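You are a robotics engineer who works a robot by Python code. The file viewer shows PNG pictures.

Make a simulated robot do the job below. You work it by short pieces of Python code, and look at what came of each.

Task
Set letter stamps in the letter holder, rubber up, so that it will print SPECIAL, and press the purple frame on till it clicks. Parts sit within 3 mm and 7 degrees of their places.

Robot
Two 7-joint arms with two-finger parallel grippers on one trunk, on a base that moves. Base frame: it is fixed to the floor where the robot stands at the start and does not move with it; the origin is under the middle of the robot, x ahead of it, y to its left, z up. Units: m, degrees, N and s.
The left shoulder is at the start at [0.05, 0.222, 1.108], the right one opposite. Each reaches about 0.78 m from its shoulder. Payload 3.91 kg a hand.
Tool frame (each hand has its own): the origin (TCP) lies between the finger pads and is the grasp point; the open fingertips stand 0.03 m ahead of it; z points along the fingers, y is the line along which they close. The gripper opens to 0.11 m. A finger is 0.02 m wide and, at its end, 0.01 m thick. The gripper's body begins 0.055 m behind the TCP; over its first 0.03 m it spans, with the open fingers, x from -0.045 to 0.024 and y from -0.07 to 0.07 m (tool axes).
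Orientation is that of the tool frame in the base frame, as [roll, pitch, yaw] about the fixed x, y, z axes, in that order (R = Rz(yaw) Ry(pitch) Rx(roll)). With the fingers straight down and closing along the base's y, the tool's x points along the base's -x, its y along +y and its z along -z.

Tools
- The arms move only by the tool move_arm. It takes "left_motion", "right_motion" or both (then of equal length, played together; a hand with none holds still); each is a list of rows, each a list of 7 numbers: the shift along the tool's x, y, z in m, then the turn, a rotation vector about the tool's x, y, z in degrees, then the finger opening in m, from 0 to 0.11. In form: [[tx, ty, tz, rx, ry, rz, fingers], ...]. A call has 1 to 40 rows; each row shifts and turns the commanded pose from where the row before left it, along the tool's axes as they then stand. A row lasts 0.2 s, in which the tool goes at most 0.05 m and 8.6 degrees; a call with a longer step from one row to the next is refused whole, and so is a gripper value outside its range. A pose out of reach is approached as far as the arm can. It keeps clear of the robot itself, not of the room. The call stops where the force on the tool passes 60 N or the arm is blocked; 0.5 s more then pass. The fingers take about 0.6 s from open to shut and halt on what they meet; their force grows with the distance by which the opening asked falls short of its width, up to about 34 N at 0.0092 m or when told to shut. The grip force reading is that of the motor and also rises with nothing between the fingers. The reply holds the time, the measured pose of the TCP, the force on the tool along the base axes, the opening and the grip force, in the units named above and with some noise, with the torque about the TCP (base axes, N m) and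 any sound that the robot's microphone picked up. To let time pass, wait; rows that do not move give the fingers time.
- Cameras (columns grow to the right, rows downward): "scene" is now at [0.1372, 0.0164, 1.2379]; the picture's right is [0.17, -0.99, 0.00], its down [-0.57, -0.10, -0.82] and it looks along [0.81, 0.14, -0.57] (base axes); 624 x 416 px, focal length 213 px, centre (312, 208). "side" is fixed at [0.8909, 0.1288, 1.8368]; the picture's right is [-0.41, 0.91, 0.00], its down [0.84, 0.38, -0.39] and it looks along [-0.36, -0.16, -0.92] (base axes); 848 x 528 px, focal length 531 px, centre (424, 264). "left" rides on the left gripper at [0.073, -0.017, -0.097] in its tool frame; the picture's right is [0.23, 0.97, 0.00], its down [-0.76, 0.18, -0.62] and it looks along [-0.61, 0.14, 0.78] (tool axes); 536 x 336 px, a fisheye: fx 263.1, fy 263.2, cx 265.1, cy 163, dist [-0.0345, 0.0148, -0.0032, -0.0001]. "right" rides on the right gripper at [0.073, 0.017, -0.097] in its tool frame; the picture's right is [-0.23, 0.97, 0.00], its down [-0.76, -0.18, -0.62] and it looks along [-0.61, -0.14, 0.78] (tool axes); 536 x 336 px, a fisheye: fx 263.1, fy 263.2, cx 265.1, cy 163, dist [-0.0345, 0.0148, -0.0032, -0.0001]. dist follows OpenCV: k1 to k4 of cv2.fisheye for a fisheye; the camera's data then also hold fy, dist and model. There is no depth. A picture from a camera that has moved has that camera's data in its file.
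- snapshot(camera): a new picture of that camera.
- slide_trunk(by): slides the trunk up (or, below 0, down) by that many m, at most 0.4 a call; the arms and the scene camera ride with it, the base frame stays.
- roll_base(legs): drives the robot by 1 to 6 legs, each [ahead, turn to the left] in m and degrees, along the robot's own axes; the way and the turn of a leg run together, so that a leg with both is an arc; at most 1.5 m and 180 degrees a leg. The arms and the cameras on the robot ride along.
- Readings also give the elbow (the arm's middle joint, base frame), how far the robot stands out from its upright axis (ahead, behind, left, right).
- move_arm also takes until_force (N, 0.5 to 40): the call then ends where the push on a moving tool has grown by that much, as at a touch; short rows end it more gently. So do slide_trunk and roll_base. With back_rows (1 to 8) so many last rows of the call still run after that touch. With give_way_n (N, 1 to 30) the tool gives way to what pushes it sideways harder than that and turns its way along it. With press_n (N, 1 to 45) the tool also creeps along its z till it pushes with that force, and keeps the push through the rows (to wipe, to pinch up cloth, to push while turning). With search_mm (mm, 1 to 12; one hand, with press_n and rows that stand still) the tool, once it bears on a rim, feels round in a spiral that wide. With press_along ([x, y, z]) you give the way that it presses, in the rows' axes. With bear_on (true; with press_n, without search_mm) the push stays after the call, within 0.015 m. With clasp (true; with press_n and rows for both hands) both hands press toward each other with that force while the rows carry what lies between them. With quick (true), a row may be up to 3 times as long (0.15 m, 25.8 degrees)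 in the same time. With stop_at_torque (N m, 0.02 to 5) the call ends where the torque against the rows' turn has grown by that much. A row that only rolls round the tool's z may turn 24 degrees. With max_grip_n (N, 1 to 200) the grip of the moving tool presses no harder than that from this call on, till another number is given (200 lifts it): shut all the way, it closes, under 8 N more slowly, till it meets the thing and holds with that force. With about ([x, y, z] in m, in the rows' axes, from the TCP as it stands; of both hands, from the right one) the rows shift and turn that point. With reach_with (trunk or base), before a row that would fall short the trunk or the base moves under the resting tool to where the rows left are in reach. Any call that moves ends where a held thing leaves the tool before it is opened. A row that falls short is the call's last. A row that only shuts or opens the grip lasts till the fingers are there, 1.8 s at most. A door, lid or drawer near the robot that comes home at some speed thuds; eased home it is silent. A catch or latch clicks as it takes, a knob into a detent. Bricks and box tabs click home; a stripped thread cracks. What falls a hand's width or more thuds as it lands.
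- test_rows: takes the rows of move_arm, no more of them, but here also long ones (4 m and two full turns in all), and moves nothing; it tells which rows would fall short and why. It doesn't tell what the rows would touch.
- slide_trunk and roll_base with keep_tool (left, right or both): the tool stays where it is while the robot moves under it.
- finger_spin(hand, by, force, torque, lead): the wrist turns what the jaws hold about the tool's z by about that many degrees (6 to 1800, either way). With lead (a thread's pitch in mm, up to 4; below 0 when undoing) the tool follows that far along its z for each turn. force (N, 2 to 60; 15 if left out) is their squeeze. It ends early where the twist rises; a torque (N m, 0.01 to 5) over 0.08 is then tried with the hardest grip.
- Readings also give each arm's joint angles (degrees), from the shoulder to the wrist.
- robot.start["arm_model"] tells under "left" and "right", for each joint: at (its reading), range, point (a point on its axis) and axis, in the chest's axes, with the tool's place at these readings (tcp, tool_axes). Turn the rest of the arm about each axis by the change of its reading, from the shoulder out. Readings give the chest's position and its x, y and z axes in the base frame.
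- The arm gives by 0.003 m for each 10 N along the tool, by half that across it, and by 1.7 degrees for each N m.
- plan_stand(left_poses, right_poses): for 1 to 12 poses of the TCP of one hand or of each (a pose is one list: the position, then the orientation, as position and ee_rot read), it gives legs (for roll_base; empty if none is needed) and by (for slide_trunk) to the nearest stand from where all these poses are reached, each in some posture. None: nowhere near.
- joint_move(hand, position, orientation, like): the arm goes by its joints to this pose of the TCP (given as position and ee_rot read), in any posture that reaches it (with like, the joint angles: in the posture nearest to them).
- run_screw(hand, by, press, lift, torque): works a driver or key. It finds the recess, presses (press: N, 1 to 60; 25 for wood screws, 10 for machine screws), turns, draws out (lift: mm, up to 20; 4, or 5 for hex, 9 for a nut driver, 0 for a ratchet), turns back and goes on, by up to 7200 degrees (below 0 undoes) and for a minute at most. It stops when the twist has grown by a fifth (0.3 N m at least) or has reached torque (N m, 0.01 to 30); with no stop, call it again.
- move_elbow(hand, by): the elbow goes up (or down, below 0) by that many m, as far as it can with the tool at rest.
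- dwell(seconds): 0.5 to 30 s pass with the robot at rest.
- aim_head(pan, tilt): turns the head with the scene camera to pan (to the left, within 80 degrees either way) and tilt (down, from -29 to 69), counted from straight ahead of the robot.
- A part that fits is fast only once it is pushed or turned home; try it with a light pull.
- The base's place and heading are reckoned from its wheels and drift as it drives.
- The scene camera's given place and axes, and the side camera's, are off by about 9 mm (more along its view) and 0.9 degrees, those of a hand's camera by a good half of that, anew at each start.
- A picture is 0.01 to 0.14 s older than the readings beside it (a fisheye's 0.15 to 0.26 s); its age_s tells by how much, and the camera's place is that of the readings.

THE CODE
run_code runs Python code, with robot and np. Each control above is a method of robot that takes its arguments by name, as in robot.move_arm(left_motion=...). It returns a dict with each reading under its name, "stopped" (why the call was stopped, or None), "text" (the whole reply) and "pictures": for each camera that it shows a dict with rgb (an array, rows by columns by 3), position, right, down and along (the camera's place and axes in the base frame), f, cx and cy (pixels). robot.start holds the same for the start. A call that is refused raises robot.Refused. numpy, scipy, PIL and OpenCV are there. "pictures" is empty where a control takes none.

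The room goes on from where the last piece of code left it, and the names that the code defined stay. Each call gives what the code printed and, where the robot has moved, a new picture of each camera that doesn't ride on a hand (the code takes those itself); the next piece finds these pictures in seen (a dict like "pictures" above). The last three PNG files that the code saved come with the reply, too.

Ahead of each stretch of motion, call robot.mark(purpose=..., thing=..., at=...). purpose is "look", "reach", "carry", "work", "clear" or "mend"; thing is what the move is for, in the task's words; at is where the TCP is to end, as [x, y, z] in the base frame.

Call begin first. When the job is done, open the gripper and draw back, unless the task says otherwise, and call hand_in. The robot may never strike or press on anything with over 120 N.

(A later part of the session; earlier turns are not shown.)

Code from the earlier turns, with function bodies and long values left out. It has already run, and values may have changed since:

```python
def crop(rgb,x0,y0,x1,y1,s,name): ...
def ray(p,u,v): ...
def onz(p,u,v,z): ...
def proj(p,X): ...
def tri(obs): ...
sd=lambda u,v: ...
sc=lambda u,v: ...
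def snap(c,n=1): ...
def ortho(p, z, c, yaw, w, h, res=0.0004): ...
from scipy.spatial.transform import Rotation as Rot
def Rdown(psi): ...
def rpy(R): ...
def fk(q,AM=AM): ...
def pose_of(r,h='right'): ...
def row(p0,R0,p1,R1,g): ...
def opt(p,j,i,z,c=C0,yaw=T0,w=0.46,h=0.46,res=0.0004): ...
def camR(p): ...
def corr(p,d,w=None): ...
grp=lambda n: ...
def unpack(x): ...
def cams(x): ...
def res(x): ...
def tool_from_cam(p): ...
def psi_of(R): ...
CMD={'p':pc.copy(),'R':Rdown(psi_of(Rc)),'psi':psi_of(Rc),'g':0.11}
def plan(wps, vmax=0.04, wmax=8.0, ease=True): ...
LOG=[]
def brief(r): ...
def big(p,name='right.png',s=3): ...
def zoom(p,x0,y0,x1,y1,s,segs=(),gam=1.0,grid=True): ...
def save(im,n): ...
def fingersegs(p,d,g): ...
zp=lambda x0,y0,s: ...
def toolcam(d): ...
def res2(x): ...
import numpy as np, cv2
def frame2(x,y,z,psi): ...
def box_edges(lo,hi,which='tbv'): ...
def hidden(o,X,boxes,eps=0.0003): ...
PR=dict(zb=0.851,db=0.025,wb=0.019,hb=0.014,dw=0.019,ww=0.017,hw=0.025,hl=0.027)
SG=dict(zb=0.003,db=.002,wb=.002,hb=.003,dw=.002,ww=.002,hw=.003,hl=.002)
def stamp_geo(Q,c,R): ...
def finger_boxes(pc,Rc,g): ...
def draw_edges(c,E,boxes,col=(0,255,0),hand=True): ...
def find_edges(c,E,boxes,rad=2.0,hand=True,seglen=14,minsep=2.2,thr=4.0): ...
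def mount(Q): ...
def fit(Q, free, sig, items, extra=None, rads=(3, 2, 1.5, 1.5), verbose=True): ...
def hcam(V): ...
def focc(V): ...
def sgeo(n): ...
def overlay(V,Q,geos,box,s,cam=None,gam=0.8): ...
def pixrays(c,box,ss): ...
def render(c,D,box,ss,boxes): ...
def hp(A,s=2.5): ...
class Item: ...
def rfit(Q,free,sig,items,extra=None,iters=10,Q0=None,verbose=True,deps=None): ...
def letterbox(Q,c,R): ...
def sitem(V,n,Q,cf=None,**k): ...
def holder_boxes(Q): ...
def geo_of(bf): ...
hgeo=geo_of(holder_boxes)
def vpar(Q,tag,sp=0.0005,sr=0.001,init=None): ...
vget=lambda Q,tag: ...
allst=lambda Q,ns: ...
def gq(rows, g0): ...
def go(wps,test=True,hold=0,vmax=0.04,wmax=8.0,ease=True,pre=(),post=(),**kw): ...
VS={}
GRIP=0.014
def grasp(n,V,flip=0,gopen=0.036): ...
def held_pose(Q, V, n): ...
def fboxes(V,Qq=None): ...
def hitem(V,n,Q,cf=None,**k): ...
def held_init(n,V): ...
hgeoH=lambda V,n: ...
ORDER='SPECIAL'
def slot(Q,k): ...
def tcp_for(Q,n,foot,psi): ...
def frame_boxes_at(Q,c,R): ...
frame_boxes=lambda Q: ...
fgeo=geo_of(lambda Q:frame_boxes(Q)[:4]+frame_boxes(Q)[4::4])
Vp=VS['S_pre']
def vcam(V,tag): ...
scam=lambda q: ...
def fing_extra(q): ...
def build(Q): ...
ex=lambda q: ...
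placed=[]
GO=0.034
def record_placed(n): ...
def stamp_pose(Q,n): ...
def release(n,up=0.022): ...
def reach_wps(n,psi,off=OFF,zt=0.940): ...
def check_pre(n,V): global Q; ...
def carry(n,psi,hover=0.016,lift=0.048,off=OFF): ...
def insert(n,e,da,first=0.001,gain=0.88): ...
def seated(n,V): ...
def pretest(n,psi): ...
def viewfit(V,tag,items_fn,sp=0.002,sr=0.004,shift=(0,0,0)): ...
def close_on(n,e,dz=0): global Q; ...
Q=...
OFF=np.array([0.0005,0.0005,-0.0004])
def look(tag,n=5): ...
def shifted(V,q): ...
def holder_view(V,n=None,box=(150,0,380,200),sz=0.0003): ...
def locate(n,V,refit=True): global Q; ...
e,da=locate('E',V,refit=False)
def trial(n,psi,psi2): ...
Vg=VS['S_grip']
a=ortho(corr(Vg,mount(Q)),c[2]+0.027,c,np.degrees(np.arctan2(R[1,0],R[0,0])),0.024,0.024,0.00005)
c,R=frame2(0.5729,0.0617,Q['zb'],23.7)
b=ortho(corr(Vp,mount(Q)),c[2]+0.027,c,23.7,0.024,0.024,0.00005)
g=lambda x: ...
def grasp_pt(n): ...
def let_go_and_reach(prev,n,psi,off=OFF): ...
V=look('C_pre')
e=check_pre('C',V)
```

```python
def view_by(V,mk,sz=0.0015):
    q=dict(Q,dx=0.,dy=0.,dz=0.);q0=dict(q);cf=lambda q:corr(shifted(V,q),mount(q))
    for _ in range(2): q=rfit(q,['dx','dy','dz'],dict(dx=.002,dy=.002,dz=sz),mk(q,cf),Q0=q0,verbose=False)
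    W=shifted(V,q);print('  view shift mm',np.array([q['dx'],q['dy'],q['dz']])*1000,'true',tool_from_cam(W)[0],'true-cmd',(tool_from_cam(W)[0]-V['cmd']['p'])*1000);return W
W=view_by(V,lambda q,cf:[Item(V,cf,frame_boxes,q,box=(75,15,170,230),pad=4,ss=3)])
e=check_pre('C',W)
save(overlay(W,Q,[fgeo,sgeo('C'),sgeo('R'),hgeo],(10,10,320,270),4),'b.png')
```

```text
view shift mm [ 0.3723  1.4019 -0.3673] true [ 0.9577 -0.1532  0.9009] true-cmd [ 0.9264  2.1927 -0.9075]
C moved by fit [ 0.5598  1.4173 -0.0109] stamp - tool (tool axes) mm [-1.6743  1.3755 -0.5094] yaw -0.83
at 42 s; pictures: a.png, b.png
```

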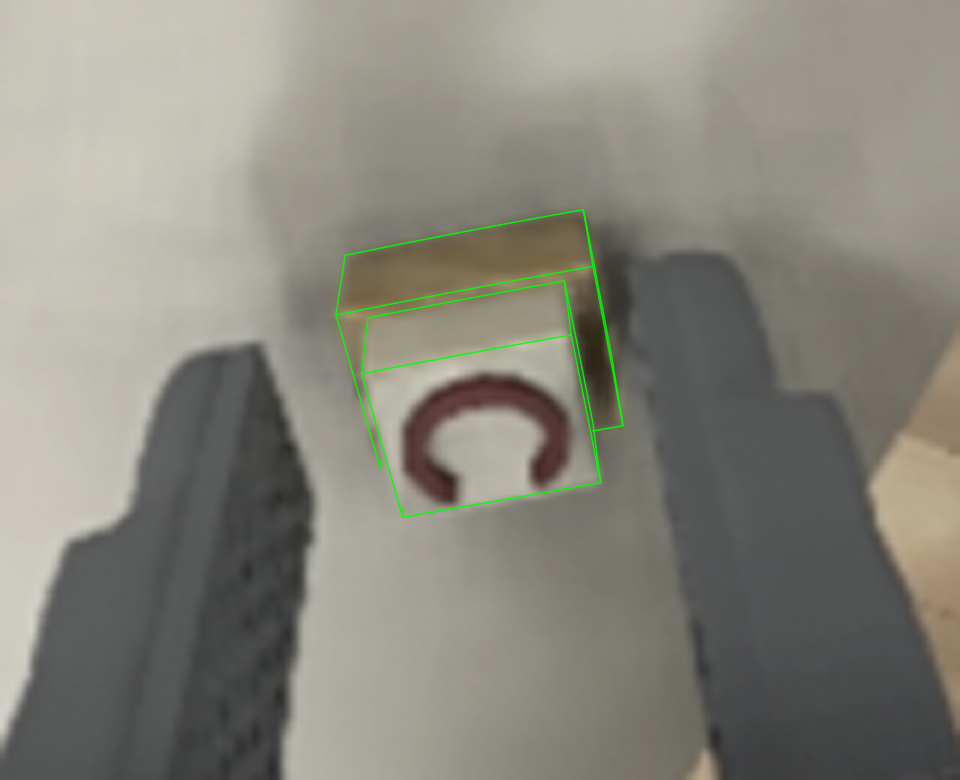

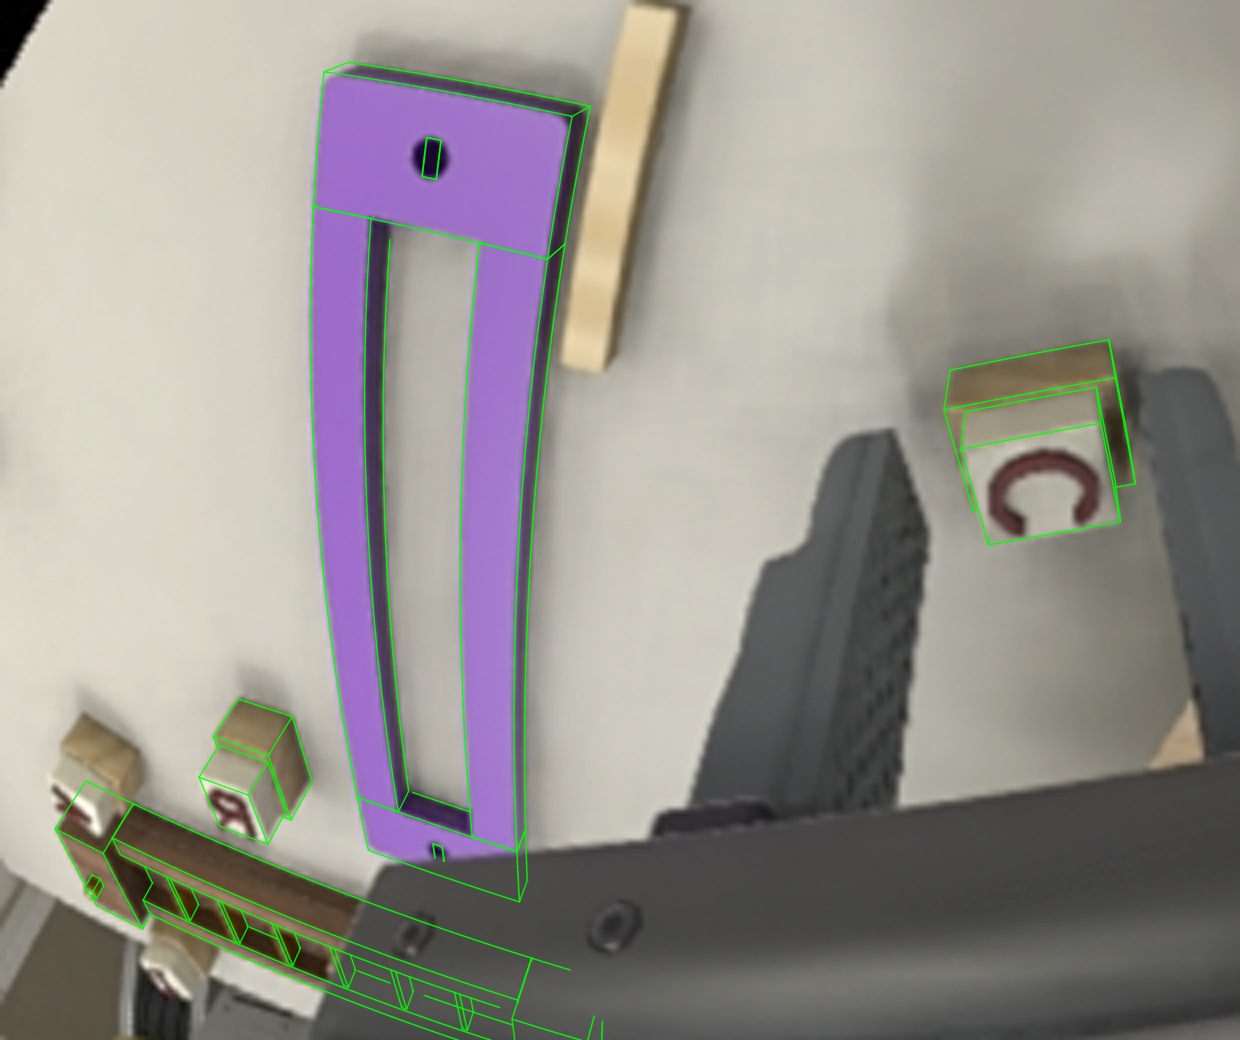

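```python
V=close_on('C',e)
Q['hCz']=PR['hCz']=tool_from_cam(W)[0][2]-Q['zb']
for _ in range(2): Q=rfit(Q,['hC'+k for k in ('x','y','a')],SG,[hitem(V,'C',Q,pad=4)],Q0=PR,verbose=_==1)
r=carry('C',Q['Ha']-180,off=OFF);V=look('C_hov');e,da=locate('C',V);big(V)
```

```text
t 42.3 pos [0.9566, -0.1551, 0.8999] rot [-179.9, 0.2, 48.6] F [0.1, -0.6, 0.9] M [-0.05, -0.01, 0.03] open 0.0193 grip 17.5 q [100.7, 53.5, -116.7, 51.8, -73.5, 80.1, -22.6] chest [0.2584, 0.0033, 1.1073]
    ["right joints allow a turn about the tool's z of: [200.0, -150.0]", 'stops so far: 1'] None
C_grip cmd [ 0.9567 -0.1576  0.9018] psi -41.29 dpsi -0.15 tilt [-0.1749  0.0297] cam-cmd mm [0.6242 2.1874 0.2643] reading-cmd [-0.1198  2.5073 -1.9   ]
hCx=-0.0008(0.0001) hCy=-0.0002(0.0001) hCa=-0.9840(0.4236)
iters 1 rms [6.6] of [7.6]
hCx=-0.0006(0.0001) hCy=-0.0001(0.0001) hCa=-1.1677(0.4138)
iters 2 rms [6.7] of [7.6]
t 46.6 pos [0.6856, -0.0688, 0.9201] rot [179.6, -0.1, -73.9] F [-0.8, -0.3, 0.0] M [-0.03, 0.0, 0.01] open 0.0192 grip 16.9 q [120.2, 71.4, -122.8, 128.9, -85.0, 81.4, 159.0] chest [0.2584, 0.0032, 1.1076]
    ["right joints allow a turn about the tool's z of: [10.0, -330.0]", 'stops so far: 1'] None
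C_hov cmd [ 0.685  -0.0688  0.9247] psi -164.32 dpsi 0.37 tilt [-0.1696 -0.2071] cam-cmd mm [ 0.2325  0.5098 -0.4506] reading-cmd [ 0.5709  0.0066 -4.5925]
  view shift mm [-0.0509 -2.4853 -0.8499] true-cmd [ 0.3823 -1.9829 -1.2626]
C in hand mm [-1.3384  0.3749 49.9093] -0.64 foot-slot (u,v,z) mm [-1.4584 -1.7209 15.1358] yaw 1.02
at 47 s; pictures: scene, side, a.png, b.png, right.png
```

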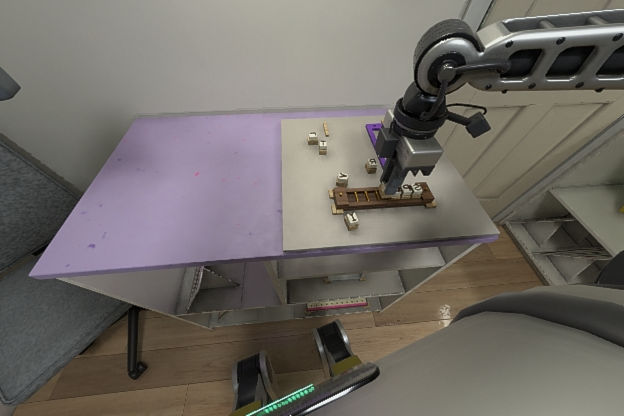

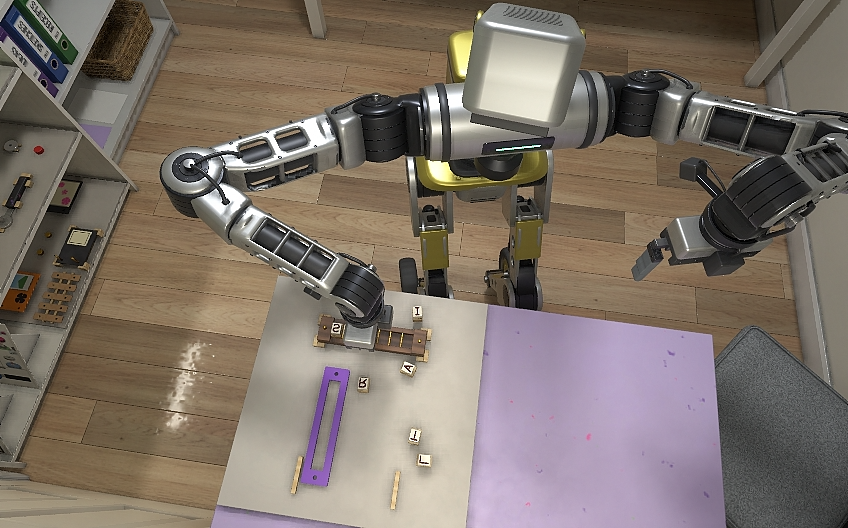

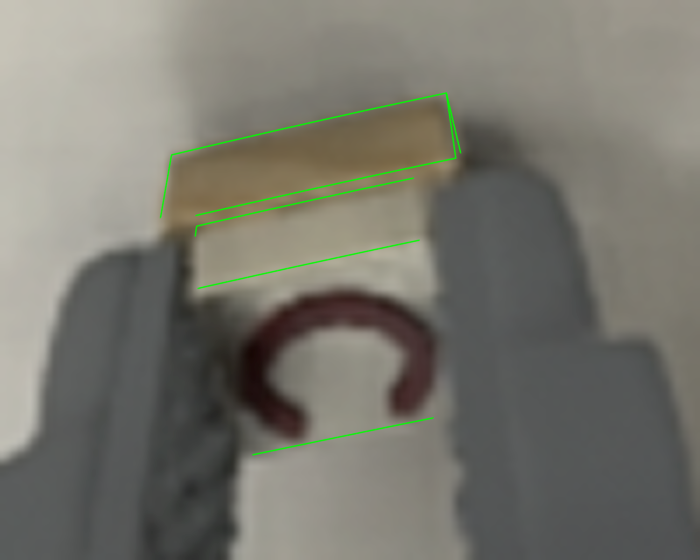

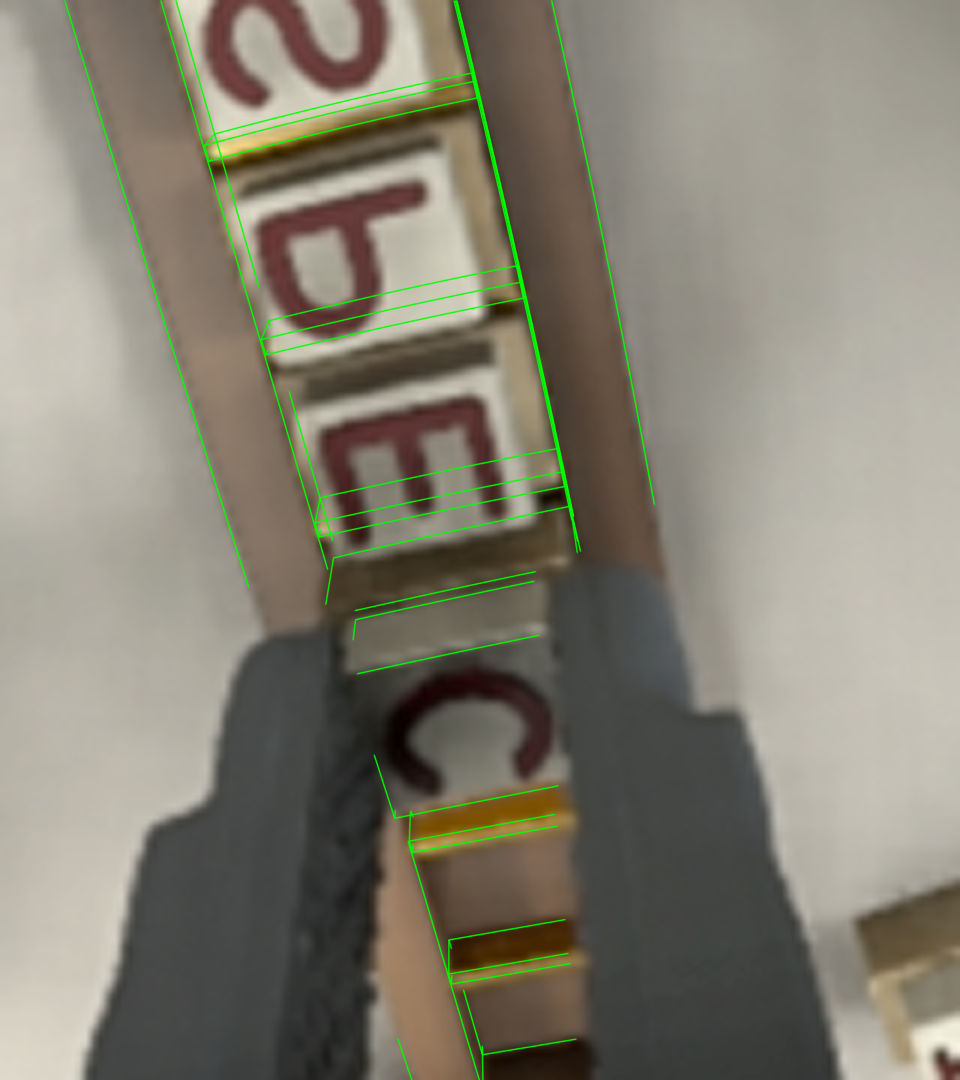

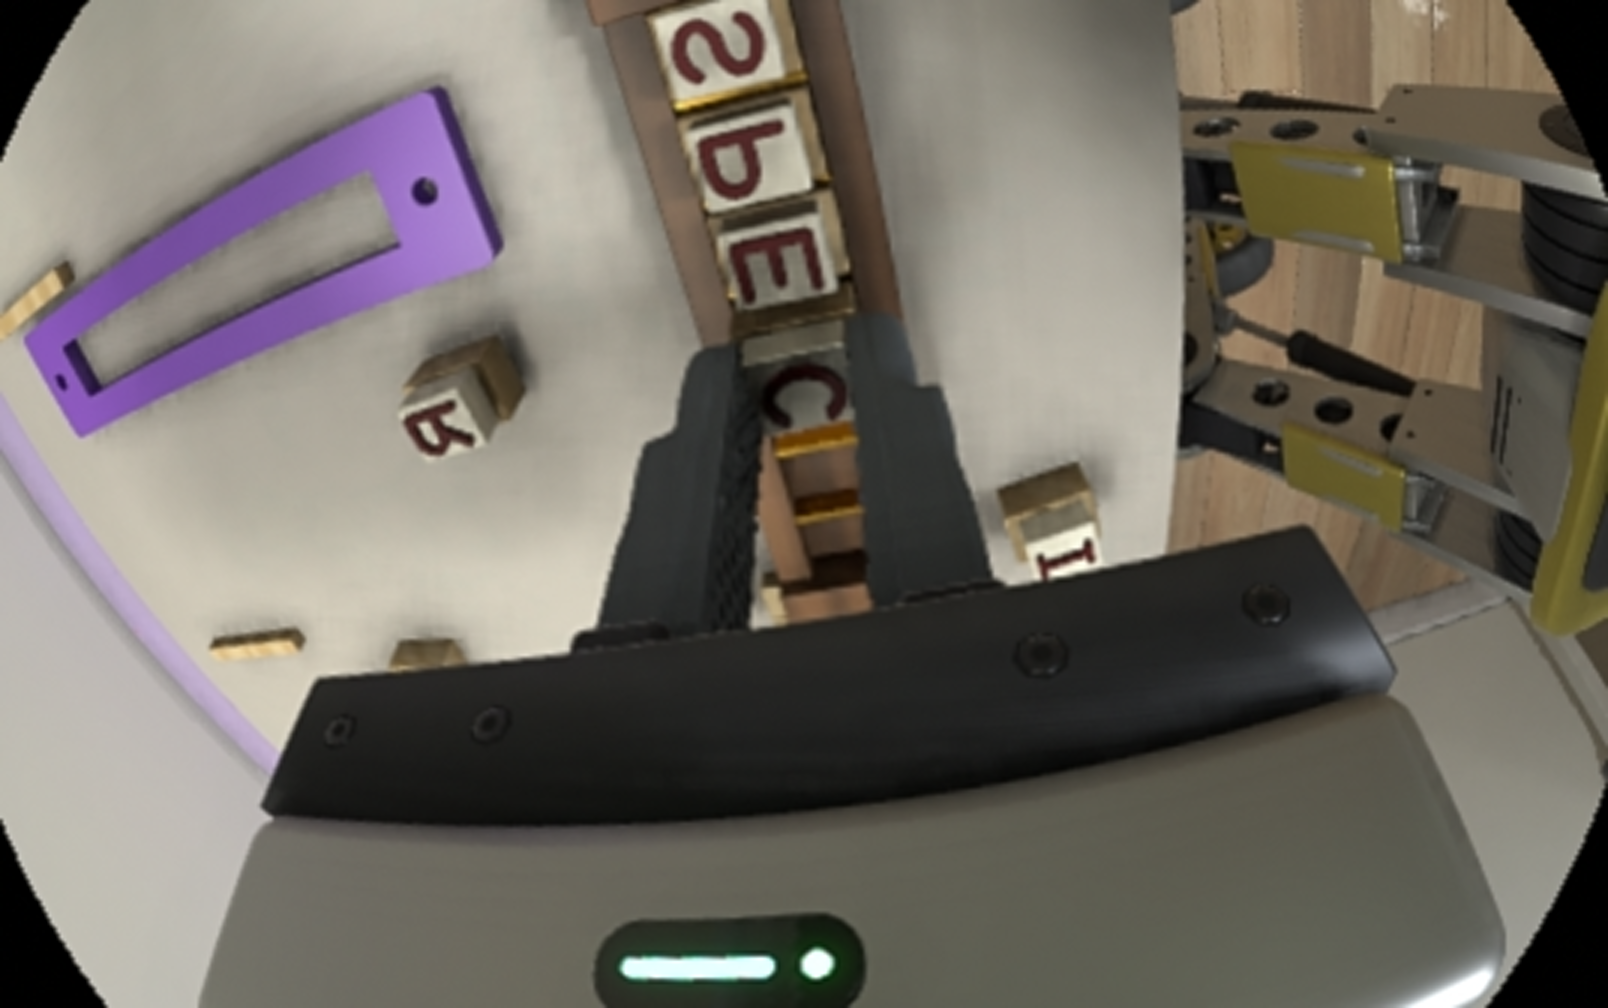

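```python
def holder_grp(Q):
    B=holder_boxes(Q);return [b+(i,) for i,b in enumerate(B)]
def scene_item(V,cf,q,n=None,box=(190,0,320,210),pad=4):
    def bf(q):
        B=holder_grp(q);k=len(B)
        for m in placed:
            if m!=n:
                for b in stamp_geo(q,*stamp_pose(q,m))[1]: B.append(b+(k,));k+=1
        return B
    occ=fboxes(V)+allst(q,[m for m in 'SIEARPCTL' if m!=n and m not in placed])+(stamp_geo(q,*held_pose(q,V,n))[1] if n else [])
    it=Item(V,cf,bf,q,box=box,occ=occ,pad=pad,ss=3)
    c=cf(q);L=[b for m in placed if m!=n for b in letterbox(q,*stamp_pose(q,m))]
    if L:
        top=it.dn(render(c,it.D,it.box,it.ss,L)>0)>0.5;im=it.im
        red=(im[...,0]-im[...,1]>0.22*im[...,0])&(im[...,1]-im[...,2]<0.10*im[...,0])
        bad=cv2.dilate((top&red).astype(np.uint8),np.ones((5,5),np.uint8))>0
        it.m=it.m*(~bad);it.mb=cv2.GaussianBlur(it.m,(0,0),it.hs)+1e-6;it.sel=it.m.ravel()>0;it.y=it.filt(it.im);it.w=np.ones(len(it.y))
    return it
for m in 'SPE':
    for k,s_ in (('x',.0005),('y',.0005),('a',0.7)): PR[m+k]=Q[m+k];SG[m+k]=s_
def fullview(V,tag,mk,shift,extra_free=(),sp=0.002,sr=0.002):
    q=dict(Q);fr=vpar(q,tag,sp,sr);cf=vcam(V,tag);d=camR(V).T@np.array(shift)
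    for i in range(3): q[fr[i]]=d[i]
    q=rfit(q,fr[:3],SG,mk(q,cf),Q0=PR,verbose=False)
    q=rfit(q,fr+list(extra_free),SG,mk(q,cf),Q0=PR,verbose=False)
    c1=cf(q);m=mount(q);Rr=camR(c1)@Rot.from_rotvec(m[3:]).as_matrix().T
    W=dict(V);W['position']=c1['position']-Rr@m[:3];W['right'],W['down'],W['along']=Rr.T
    pc,Rc=tool_from_cam(W);print('  true',pc,'true-cmd mm',(pc-V['cmd']['p'])*1000,'psi %.2f'%psi_of(Rc),'tilt',np.degrees(Rc[:2,2]));return W,q
W,q=fullview(V,'Ch',lambda q,cf:[scene_item(V,cf,q,'C'),Item(V,cf,frame_boxes,q,box=(5,20,175,150),occ=allst(q,'R'),pad=4,ss=3),sitem(V,'I',q,cf=cf,pad=4)],(0,-0.0015,0),[m+k for m in 'SPE' for k in 'xya'])
RH=frame2(0,0,0,Q['Ha'])[1]
for m in 'SPE': print(m,RH.T@(np.array([q[m+'x'],q[m+'y'],0])-slot(q,ORDER.index(m)))*1000,q[m+'a']-q['Ha'])
def hitem2(V,n,q):
    return Item(V,hcam(V),lambda q:stamp_geo(q,*held_pose(q,V,n))[1],q,occ=fboxes(V)+[b for m in placed for b in stamp_geo(q,*stamp_pose(q,m))[1]],letters=letterbox(q,*held_pose(q,V,n)),pad=3)
for its in ([hitem(VS['C_grip'],'C',q,pad=3)],[hitem2(W,'C',q)]):
    q2=rfit(q,['hCx','hCy','hCa'],SG,its,Q0=PR)
save(overlay(W,q,[hgeoH(W,'C'),hgeo]+[sgeo(m) for m in 'SPE'],(190,0,350,210),6),'b.png')
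```

```text
true [ 0.6853 -0.0705  0.923 ] true-cmd mm [ 0.2511 -1.6454 -1.6754] psi -163.98 tilt [-0.2023  0.0397]
S [  -0.3688    0.2779 -858.3831] 0.08886566838528331
P [  -0.3474    0.4423 -858.3831] 1.0323513268500886
E [  -0.6263   -0.1906 -858.3831] 0.8849961376712852
hCx=-0.0008(0.0001) hCy=0.0003(0.0001) hCa=-0.4476(0.5161)
iters 5 rms [6.9] of [7.9]
hCx=-0.0013(0.0000) hCy=-0.0008(0.0001) hCa=-0.2313(0.3498)
iters 9 rms [7.1] of [9.4]
at 47 s; pictures: b.png
```

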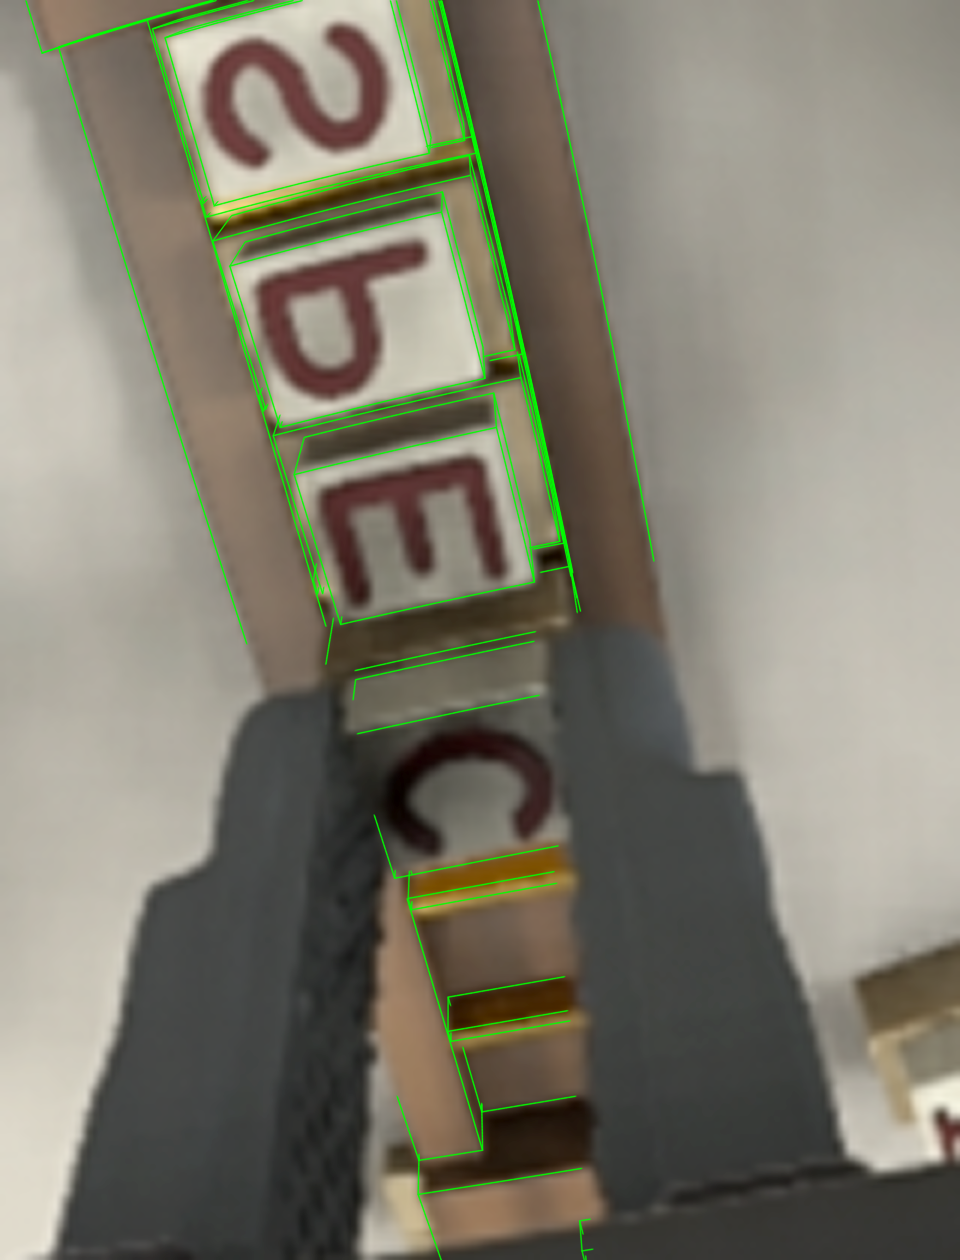

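```python
Q['hCx'],Q['hCy'],Q['hCa']=-0.00115,0.0,-0.3
def foot_err(n,W):
    c,R=held_pose(Q,W,n);s_=slot(Q,ORDER.index(n));da=(np.degrees(np.arctan2(R[1,0],R[0,0]))-Q['Ha']+90)%180-90
    print(n,'foot-slot (u,v,z) mm',RH.T@(c-s_)*1000,'yaw %.2f'%da);return c-s_,da
e,da=foot_err('C',W)
r=insert('C',e,da,gain=0.95);V=look('C_in')
W,q=fullview(V,'Ci',lambda q,cf:[scene_item(V,cf,q,'C'),Item(V,cf,frame_boxes,q,box=(5,20,175,160),occ=allst(q,'R'),pad=4,ss=3)],(0,-0.0015,-0.001),[m+k for m in 'SPE' for k in 'xya'])
e,da=foot_err('C',W)
save(overlay(W,q,[hgeoH(W,'C'),hgeo]+[sgeo(m) for m in 'SPE'],(190,0,350,210),6),'b.png')
```

```text
C foot-slot (u,v,z) mm [-1.086  -1.3318 14.7268] yaw 0.64
t 48.1 pos [0.6858, -0.0665, 0.9168] rot [-179.8, -0.2, -74.5] F [-0.3, -0.5, 0.2] M [0.01, 0.0, -0.02] open 0.0193 grip 17.9 q [119.1, 71.0, -122.9, 129.1, -86.3, 80.4, 160.1] chest [0.2584, 0.0032, 1.1075]
    ["right joints allow a turn about the tool's z of: [10.0, -330.0]", 'stops so far: 1', "stopped in row 5 (right hand): the force on the tool changed by as much as was asked; the commanded pose now lies on the row's line, as far along as the tool got"] stopped in row 5 (right hand): the force on the tool changed by as much as was asked; the commanded pose now lies on the row's line, as far along as the tool got
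C_in cmd [ 0.6857 -0.0673  0.9097] psi -164.64 dpsi 0.18 tilt [ 0.2493 -0.082 ] cam-cmd mm [0.4627 0.4566 8.3144] reading-cmd [0.1196 0.8097 7.1343]
  true [ 0.6863 -0.0682  0.9129] true-cmd mm [ 0.6414 -0.9038  3.224 ] psi -164.06 tilt [ 0.1042 -0.012 ]
C foot-slot (u,v,z) mm [0.7686 0.4264 4.5964] yaw 0.56
at 48 s; pictures: scene, side, b.png
```

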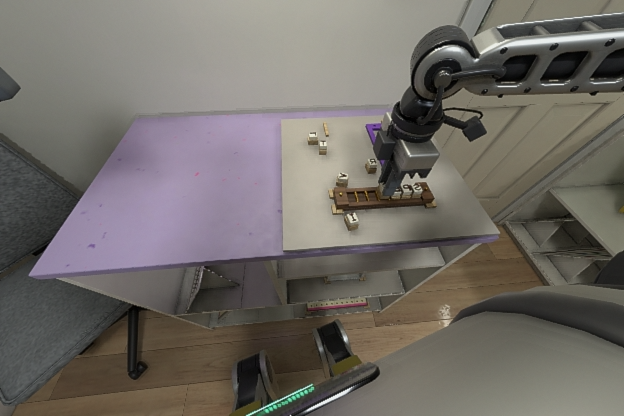

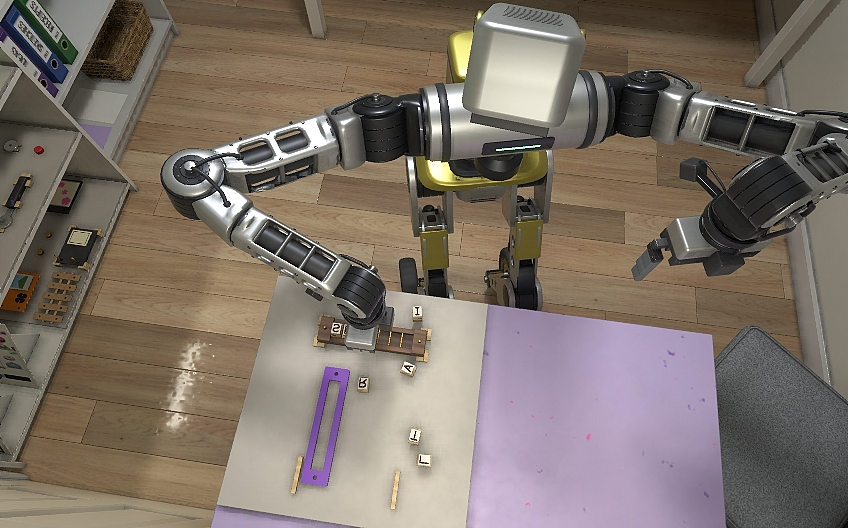

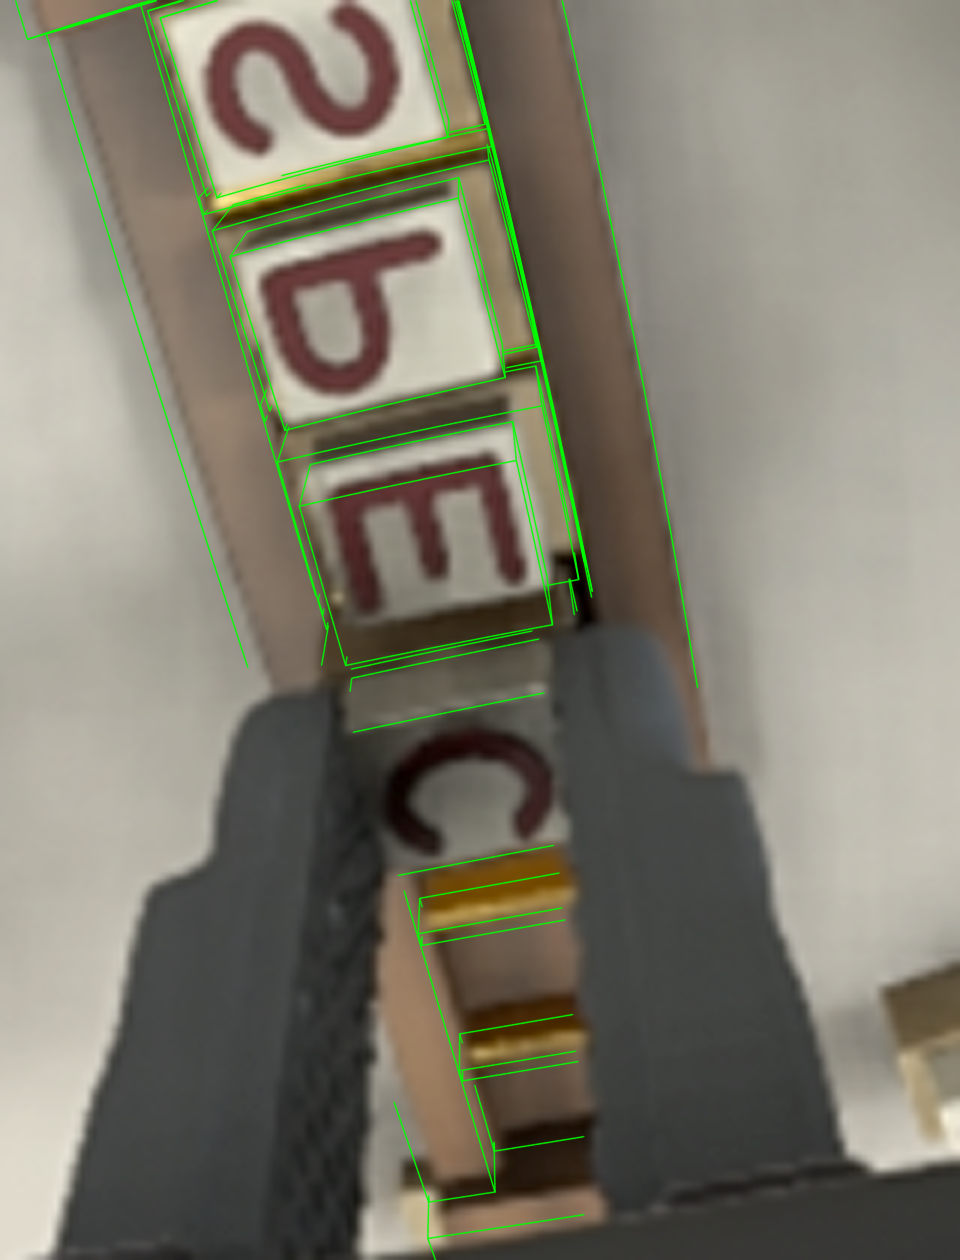

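```python
print(LOG[-1]['text'])
CMD['p']=np.r_[CMD['p'][:2],0.9175]
V=look('C_rim')
W,q=fullview(V,'Ci',lambda q,cf:[scene_item(V,cf,q,'C'),Item(V,cf,frame_boxes,q,box=(5,20,175,160),occ=allst(q,'R'),pad=4,ss=3)],(0,-0.0012,-0.0005),[m+k for m in 'SPE' for k in 'xya'])
e,da=foot_err('C',W)
for m in 'SPE': print(m,RH.T@(np.array([q[m+'x'],q[m+'y'],0])-slot(q,ORDER.index(m)))*1000,q[m+'a']-q['Ha'])
save(overlay(W,q,[hgeoH(W,'C'),hgeo]+[sgeo(m) for m in 'SPE'],(190,0,350,210),6),'b.png')
save(np.hstack([zoom(VS[t],230,85,310,165,8,gam=0.6) for t in ('C_hov','C_rim')]),'a.png')
Hs=snap('scene',6);crop(Hs['rgb'],350,160,440,215,12,'c.png')
```

```text
clock: 48.1
left_position: [0.4745, 0.3443, 1.1523]
left_ee_rot: [-179.9, 0.1, -149.4]
left_contact_force: [-0.3, 0.4, 0.3]
left_moment: [-0.03, -0.01, 0.0]
left_opening: 0.1099
left_grip_force: 0.1
left_joint angles: [117.8, 44.7, -78.0, 104.4, 119.3, -114.0, 68.3]
left_elbow: [0.2596, 0.488, 1.2175]
right_position: [0.6858, -0.0665, 0.9168]
right_ee_rot: [-179.8, -0.2, -74.5]
right_contact_force: [-0.3, -0.5, 0.2]
right_moment: [0.01, 0.0, -0.02]
right_opening: 0.0193
right_grip_force: 17.9
right_joint angles: [119.1, 71.0, -122.9, 129.1, -86.3, 80.4, 160.1]
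right_elbow: [0.6432, -0.3487, 1.1514]
right joints allow a turn about the tool's z of: [10.0, -330.0]
trunk travel left (down, up): [-0.35, 0.132]
robot x, y, heading: [0.2603, 0.0005, 30.4]
stands out: [0.405, 0.293, 0.484, 0.566]
chest position: [0.2584, 0.0032, 1.1075]
chest axes: [[0.8609, 0.5088, 0.0001], [-0.5088, 0.8609, -0.0001], [-0.0001, 0.0, 1.0]]
head pan, tilt: [-20.4, 54.0]
stops so far: 1
stopped in row 5 (right hand): the force on the tool changed by as much as was asked; the commanded pose now lies on the row's line, as far along as the tool got
C_rim cmd [ 0.6857 -0.0673  0.9175] psi -164.64 dpsi 0.18 tilt [ 0.2493 -0.082 ] cam-cmd mm [0.4627 0.4566 0.48  ] reading-cmd [ 0.1196  0.8097 -0.7   ]
  true [ 0.6864 -0.0685  0.9171] true-cmd mm [ 0.703  -1.1657 -0.4425] psi -164.31 tilt [0.4357 0.0456]
C foot-slot (u,v,z) mm [1.0535 0.1279 8.765 ] yaw 0.31
S [  -0.3735    0.0904 -858.3831] 1.002463814461498
P [  -0.2004    0.1295 -858.3831] 0.9691175694123455
E [  -0.6236   -0.5624 -858.3831] 0.8065699925843841
at 48 s; pictures: b.png, a.png, c.png
```

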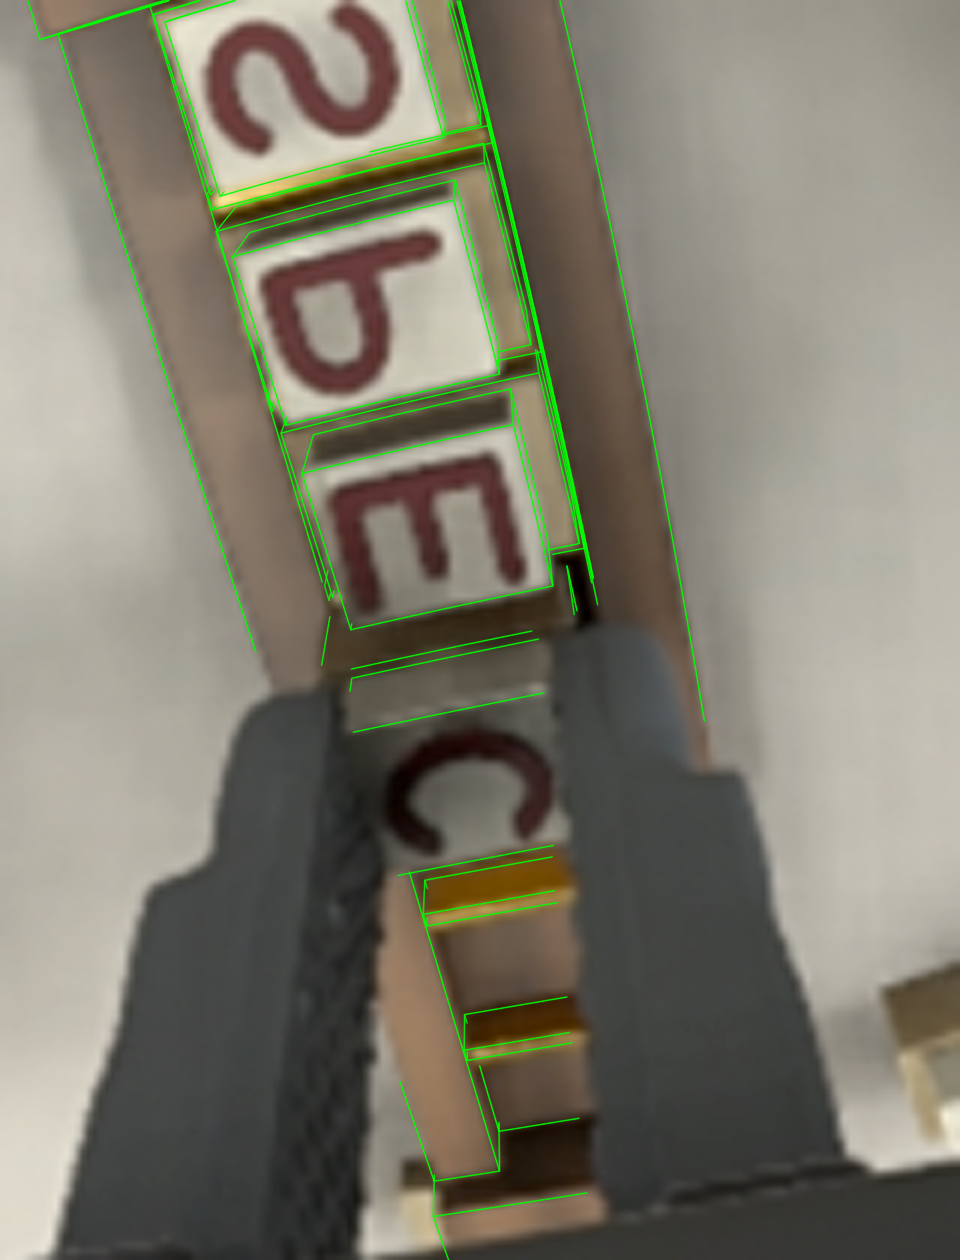

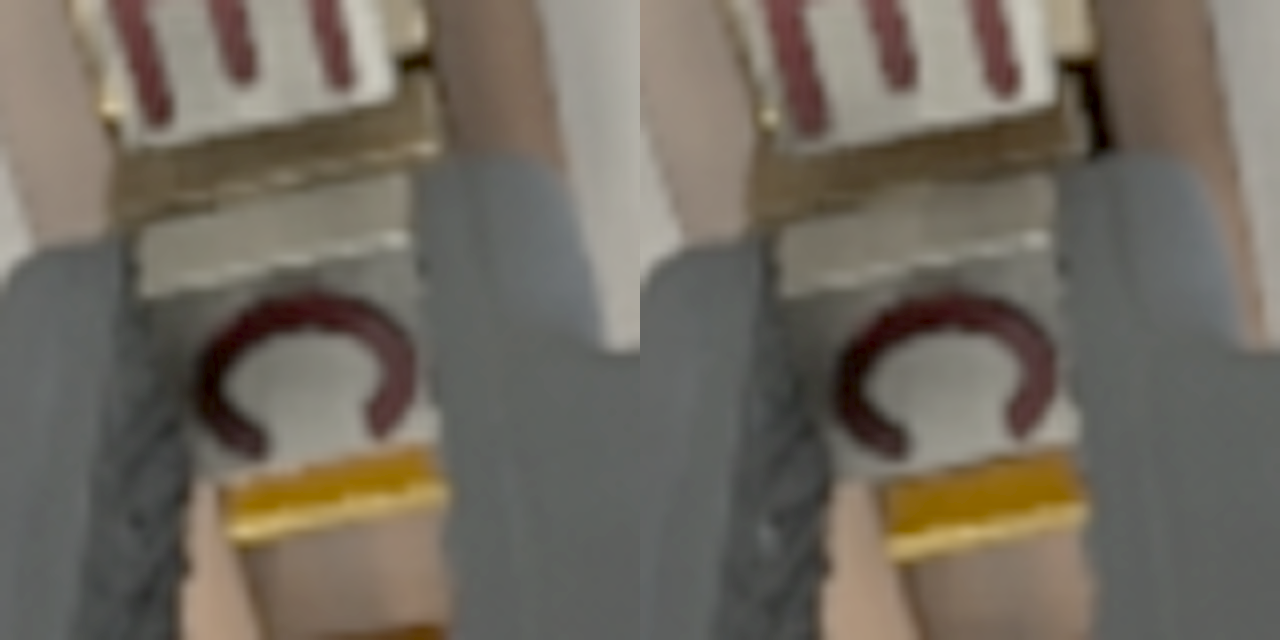

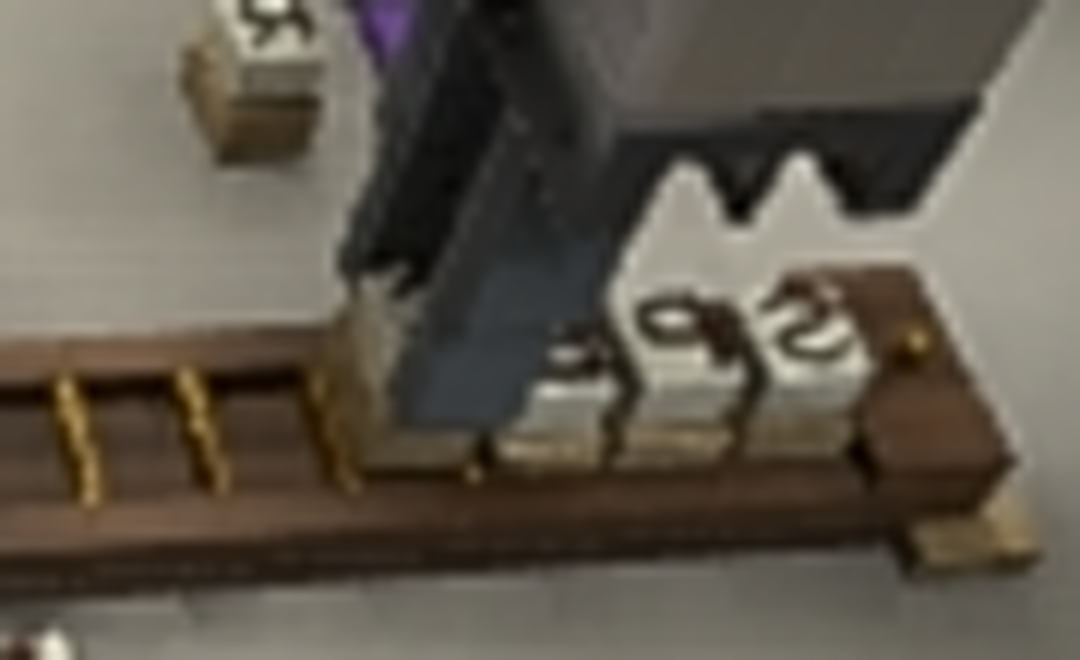

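```python
def insert2(n,d_uv,dz,step=0.0025,F=4):
    p=CMD['p'].copy();R=CMD['R'];t=p+RH@np.r_[d_uv,0]-[0,0,dz];rows=[]
    for z in np.r_[p[2],np.linspace(p[2]-0.001,t[2],int(np.ceil((dz-0.001)/step))+1)]:
        p1=np.r_[t[:2],z];rows.append(row(p,R,p1,R,GRIP));p=p1
    rows+=[[0,0,0,0,0,0,GRIP]]*2
    r=robot.move_arm(right_motion=rows,until_force=F);brief(r);LOG.append(r);CMD.update(p=t)
    if r['stopped']: CMD['p'][2]=r['right_position'][2]+0.001
    return r
robot.mark(purpose="mend",thing="letter stamp C",at=[0.685,-0.0675,0.9085])
r=insert2('C',[-0.0007,-0.0001],0.0089);V=look('C_in')
W,q=fullview(V,'Ci',lambda q,cf:[scene_item(V,cf,q,'C'),Item(V,cf,frame_boxes,q,box=(5,20,175,160),occ=allst(q,'R'),pad=4,ss=3)],(0,-0.0014,-0.0005),[m+k for m in 'SPE' for k in 'xya'])
e,da=foot_err('C',W)
save(overlay(W,q,[hgeoH(W,'C'),hgeo]+[sgeo(m) for m in 'SPE'],(190,0,350,210),6),'b.png')
Hs=snap('scene',6);crop(Hs['rgb'],350,160,440,215,12,'c.png')
```

```text
t 49.9 pos [0.6852, -0.0669, 0.9082] rot [-179.8, -0.2, -74.5] F [0.7, 0.4, 2.1] M [-0.02, 0.01, -0.02] open 0.0193 grip 17.1 q [117.8, 71.0, -123.4, 129.3, -87.7, 79.3, 160.5] chest [0.2583, 0.0032, 1.1076]
    ["right joints allow a turn about the tool's z of: [10.0, -330.0]", 'stops so far: 1'] None
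C_in cmd [ 0.685  -0.0676  0.9086] psi -164.64 dpsi 0.24 tilt [ 0.2453 -0.1509] cam-cmd mm [0.9303 0.1222 1.4901] reading-cmd [ 0.1665  0.6952 -0.4   ]
  true [ 0.6849 -0.0688  0.9087] true-cmd mm [-0.1251 -1.1995  0.0596] psi -164.31 tilt [0.4679 0.0363]
C foot-slot (u,v,z) mm [-0.428   0.2038  0.367 ] yaw 0.31
at 50 s; pictures: scene, side, b.png, c.png
```

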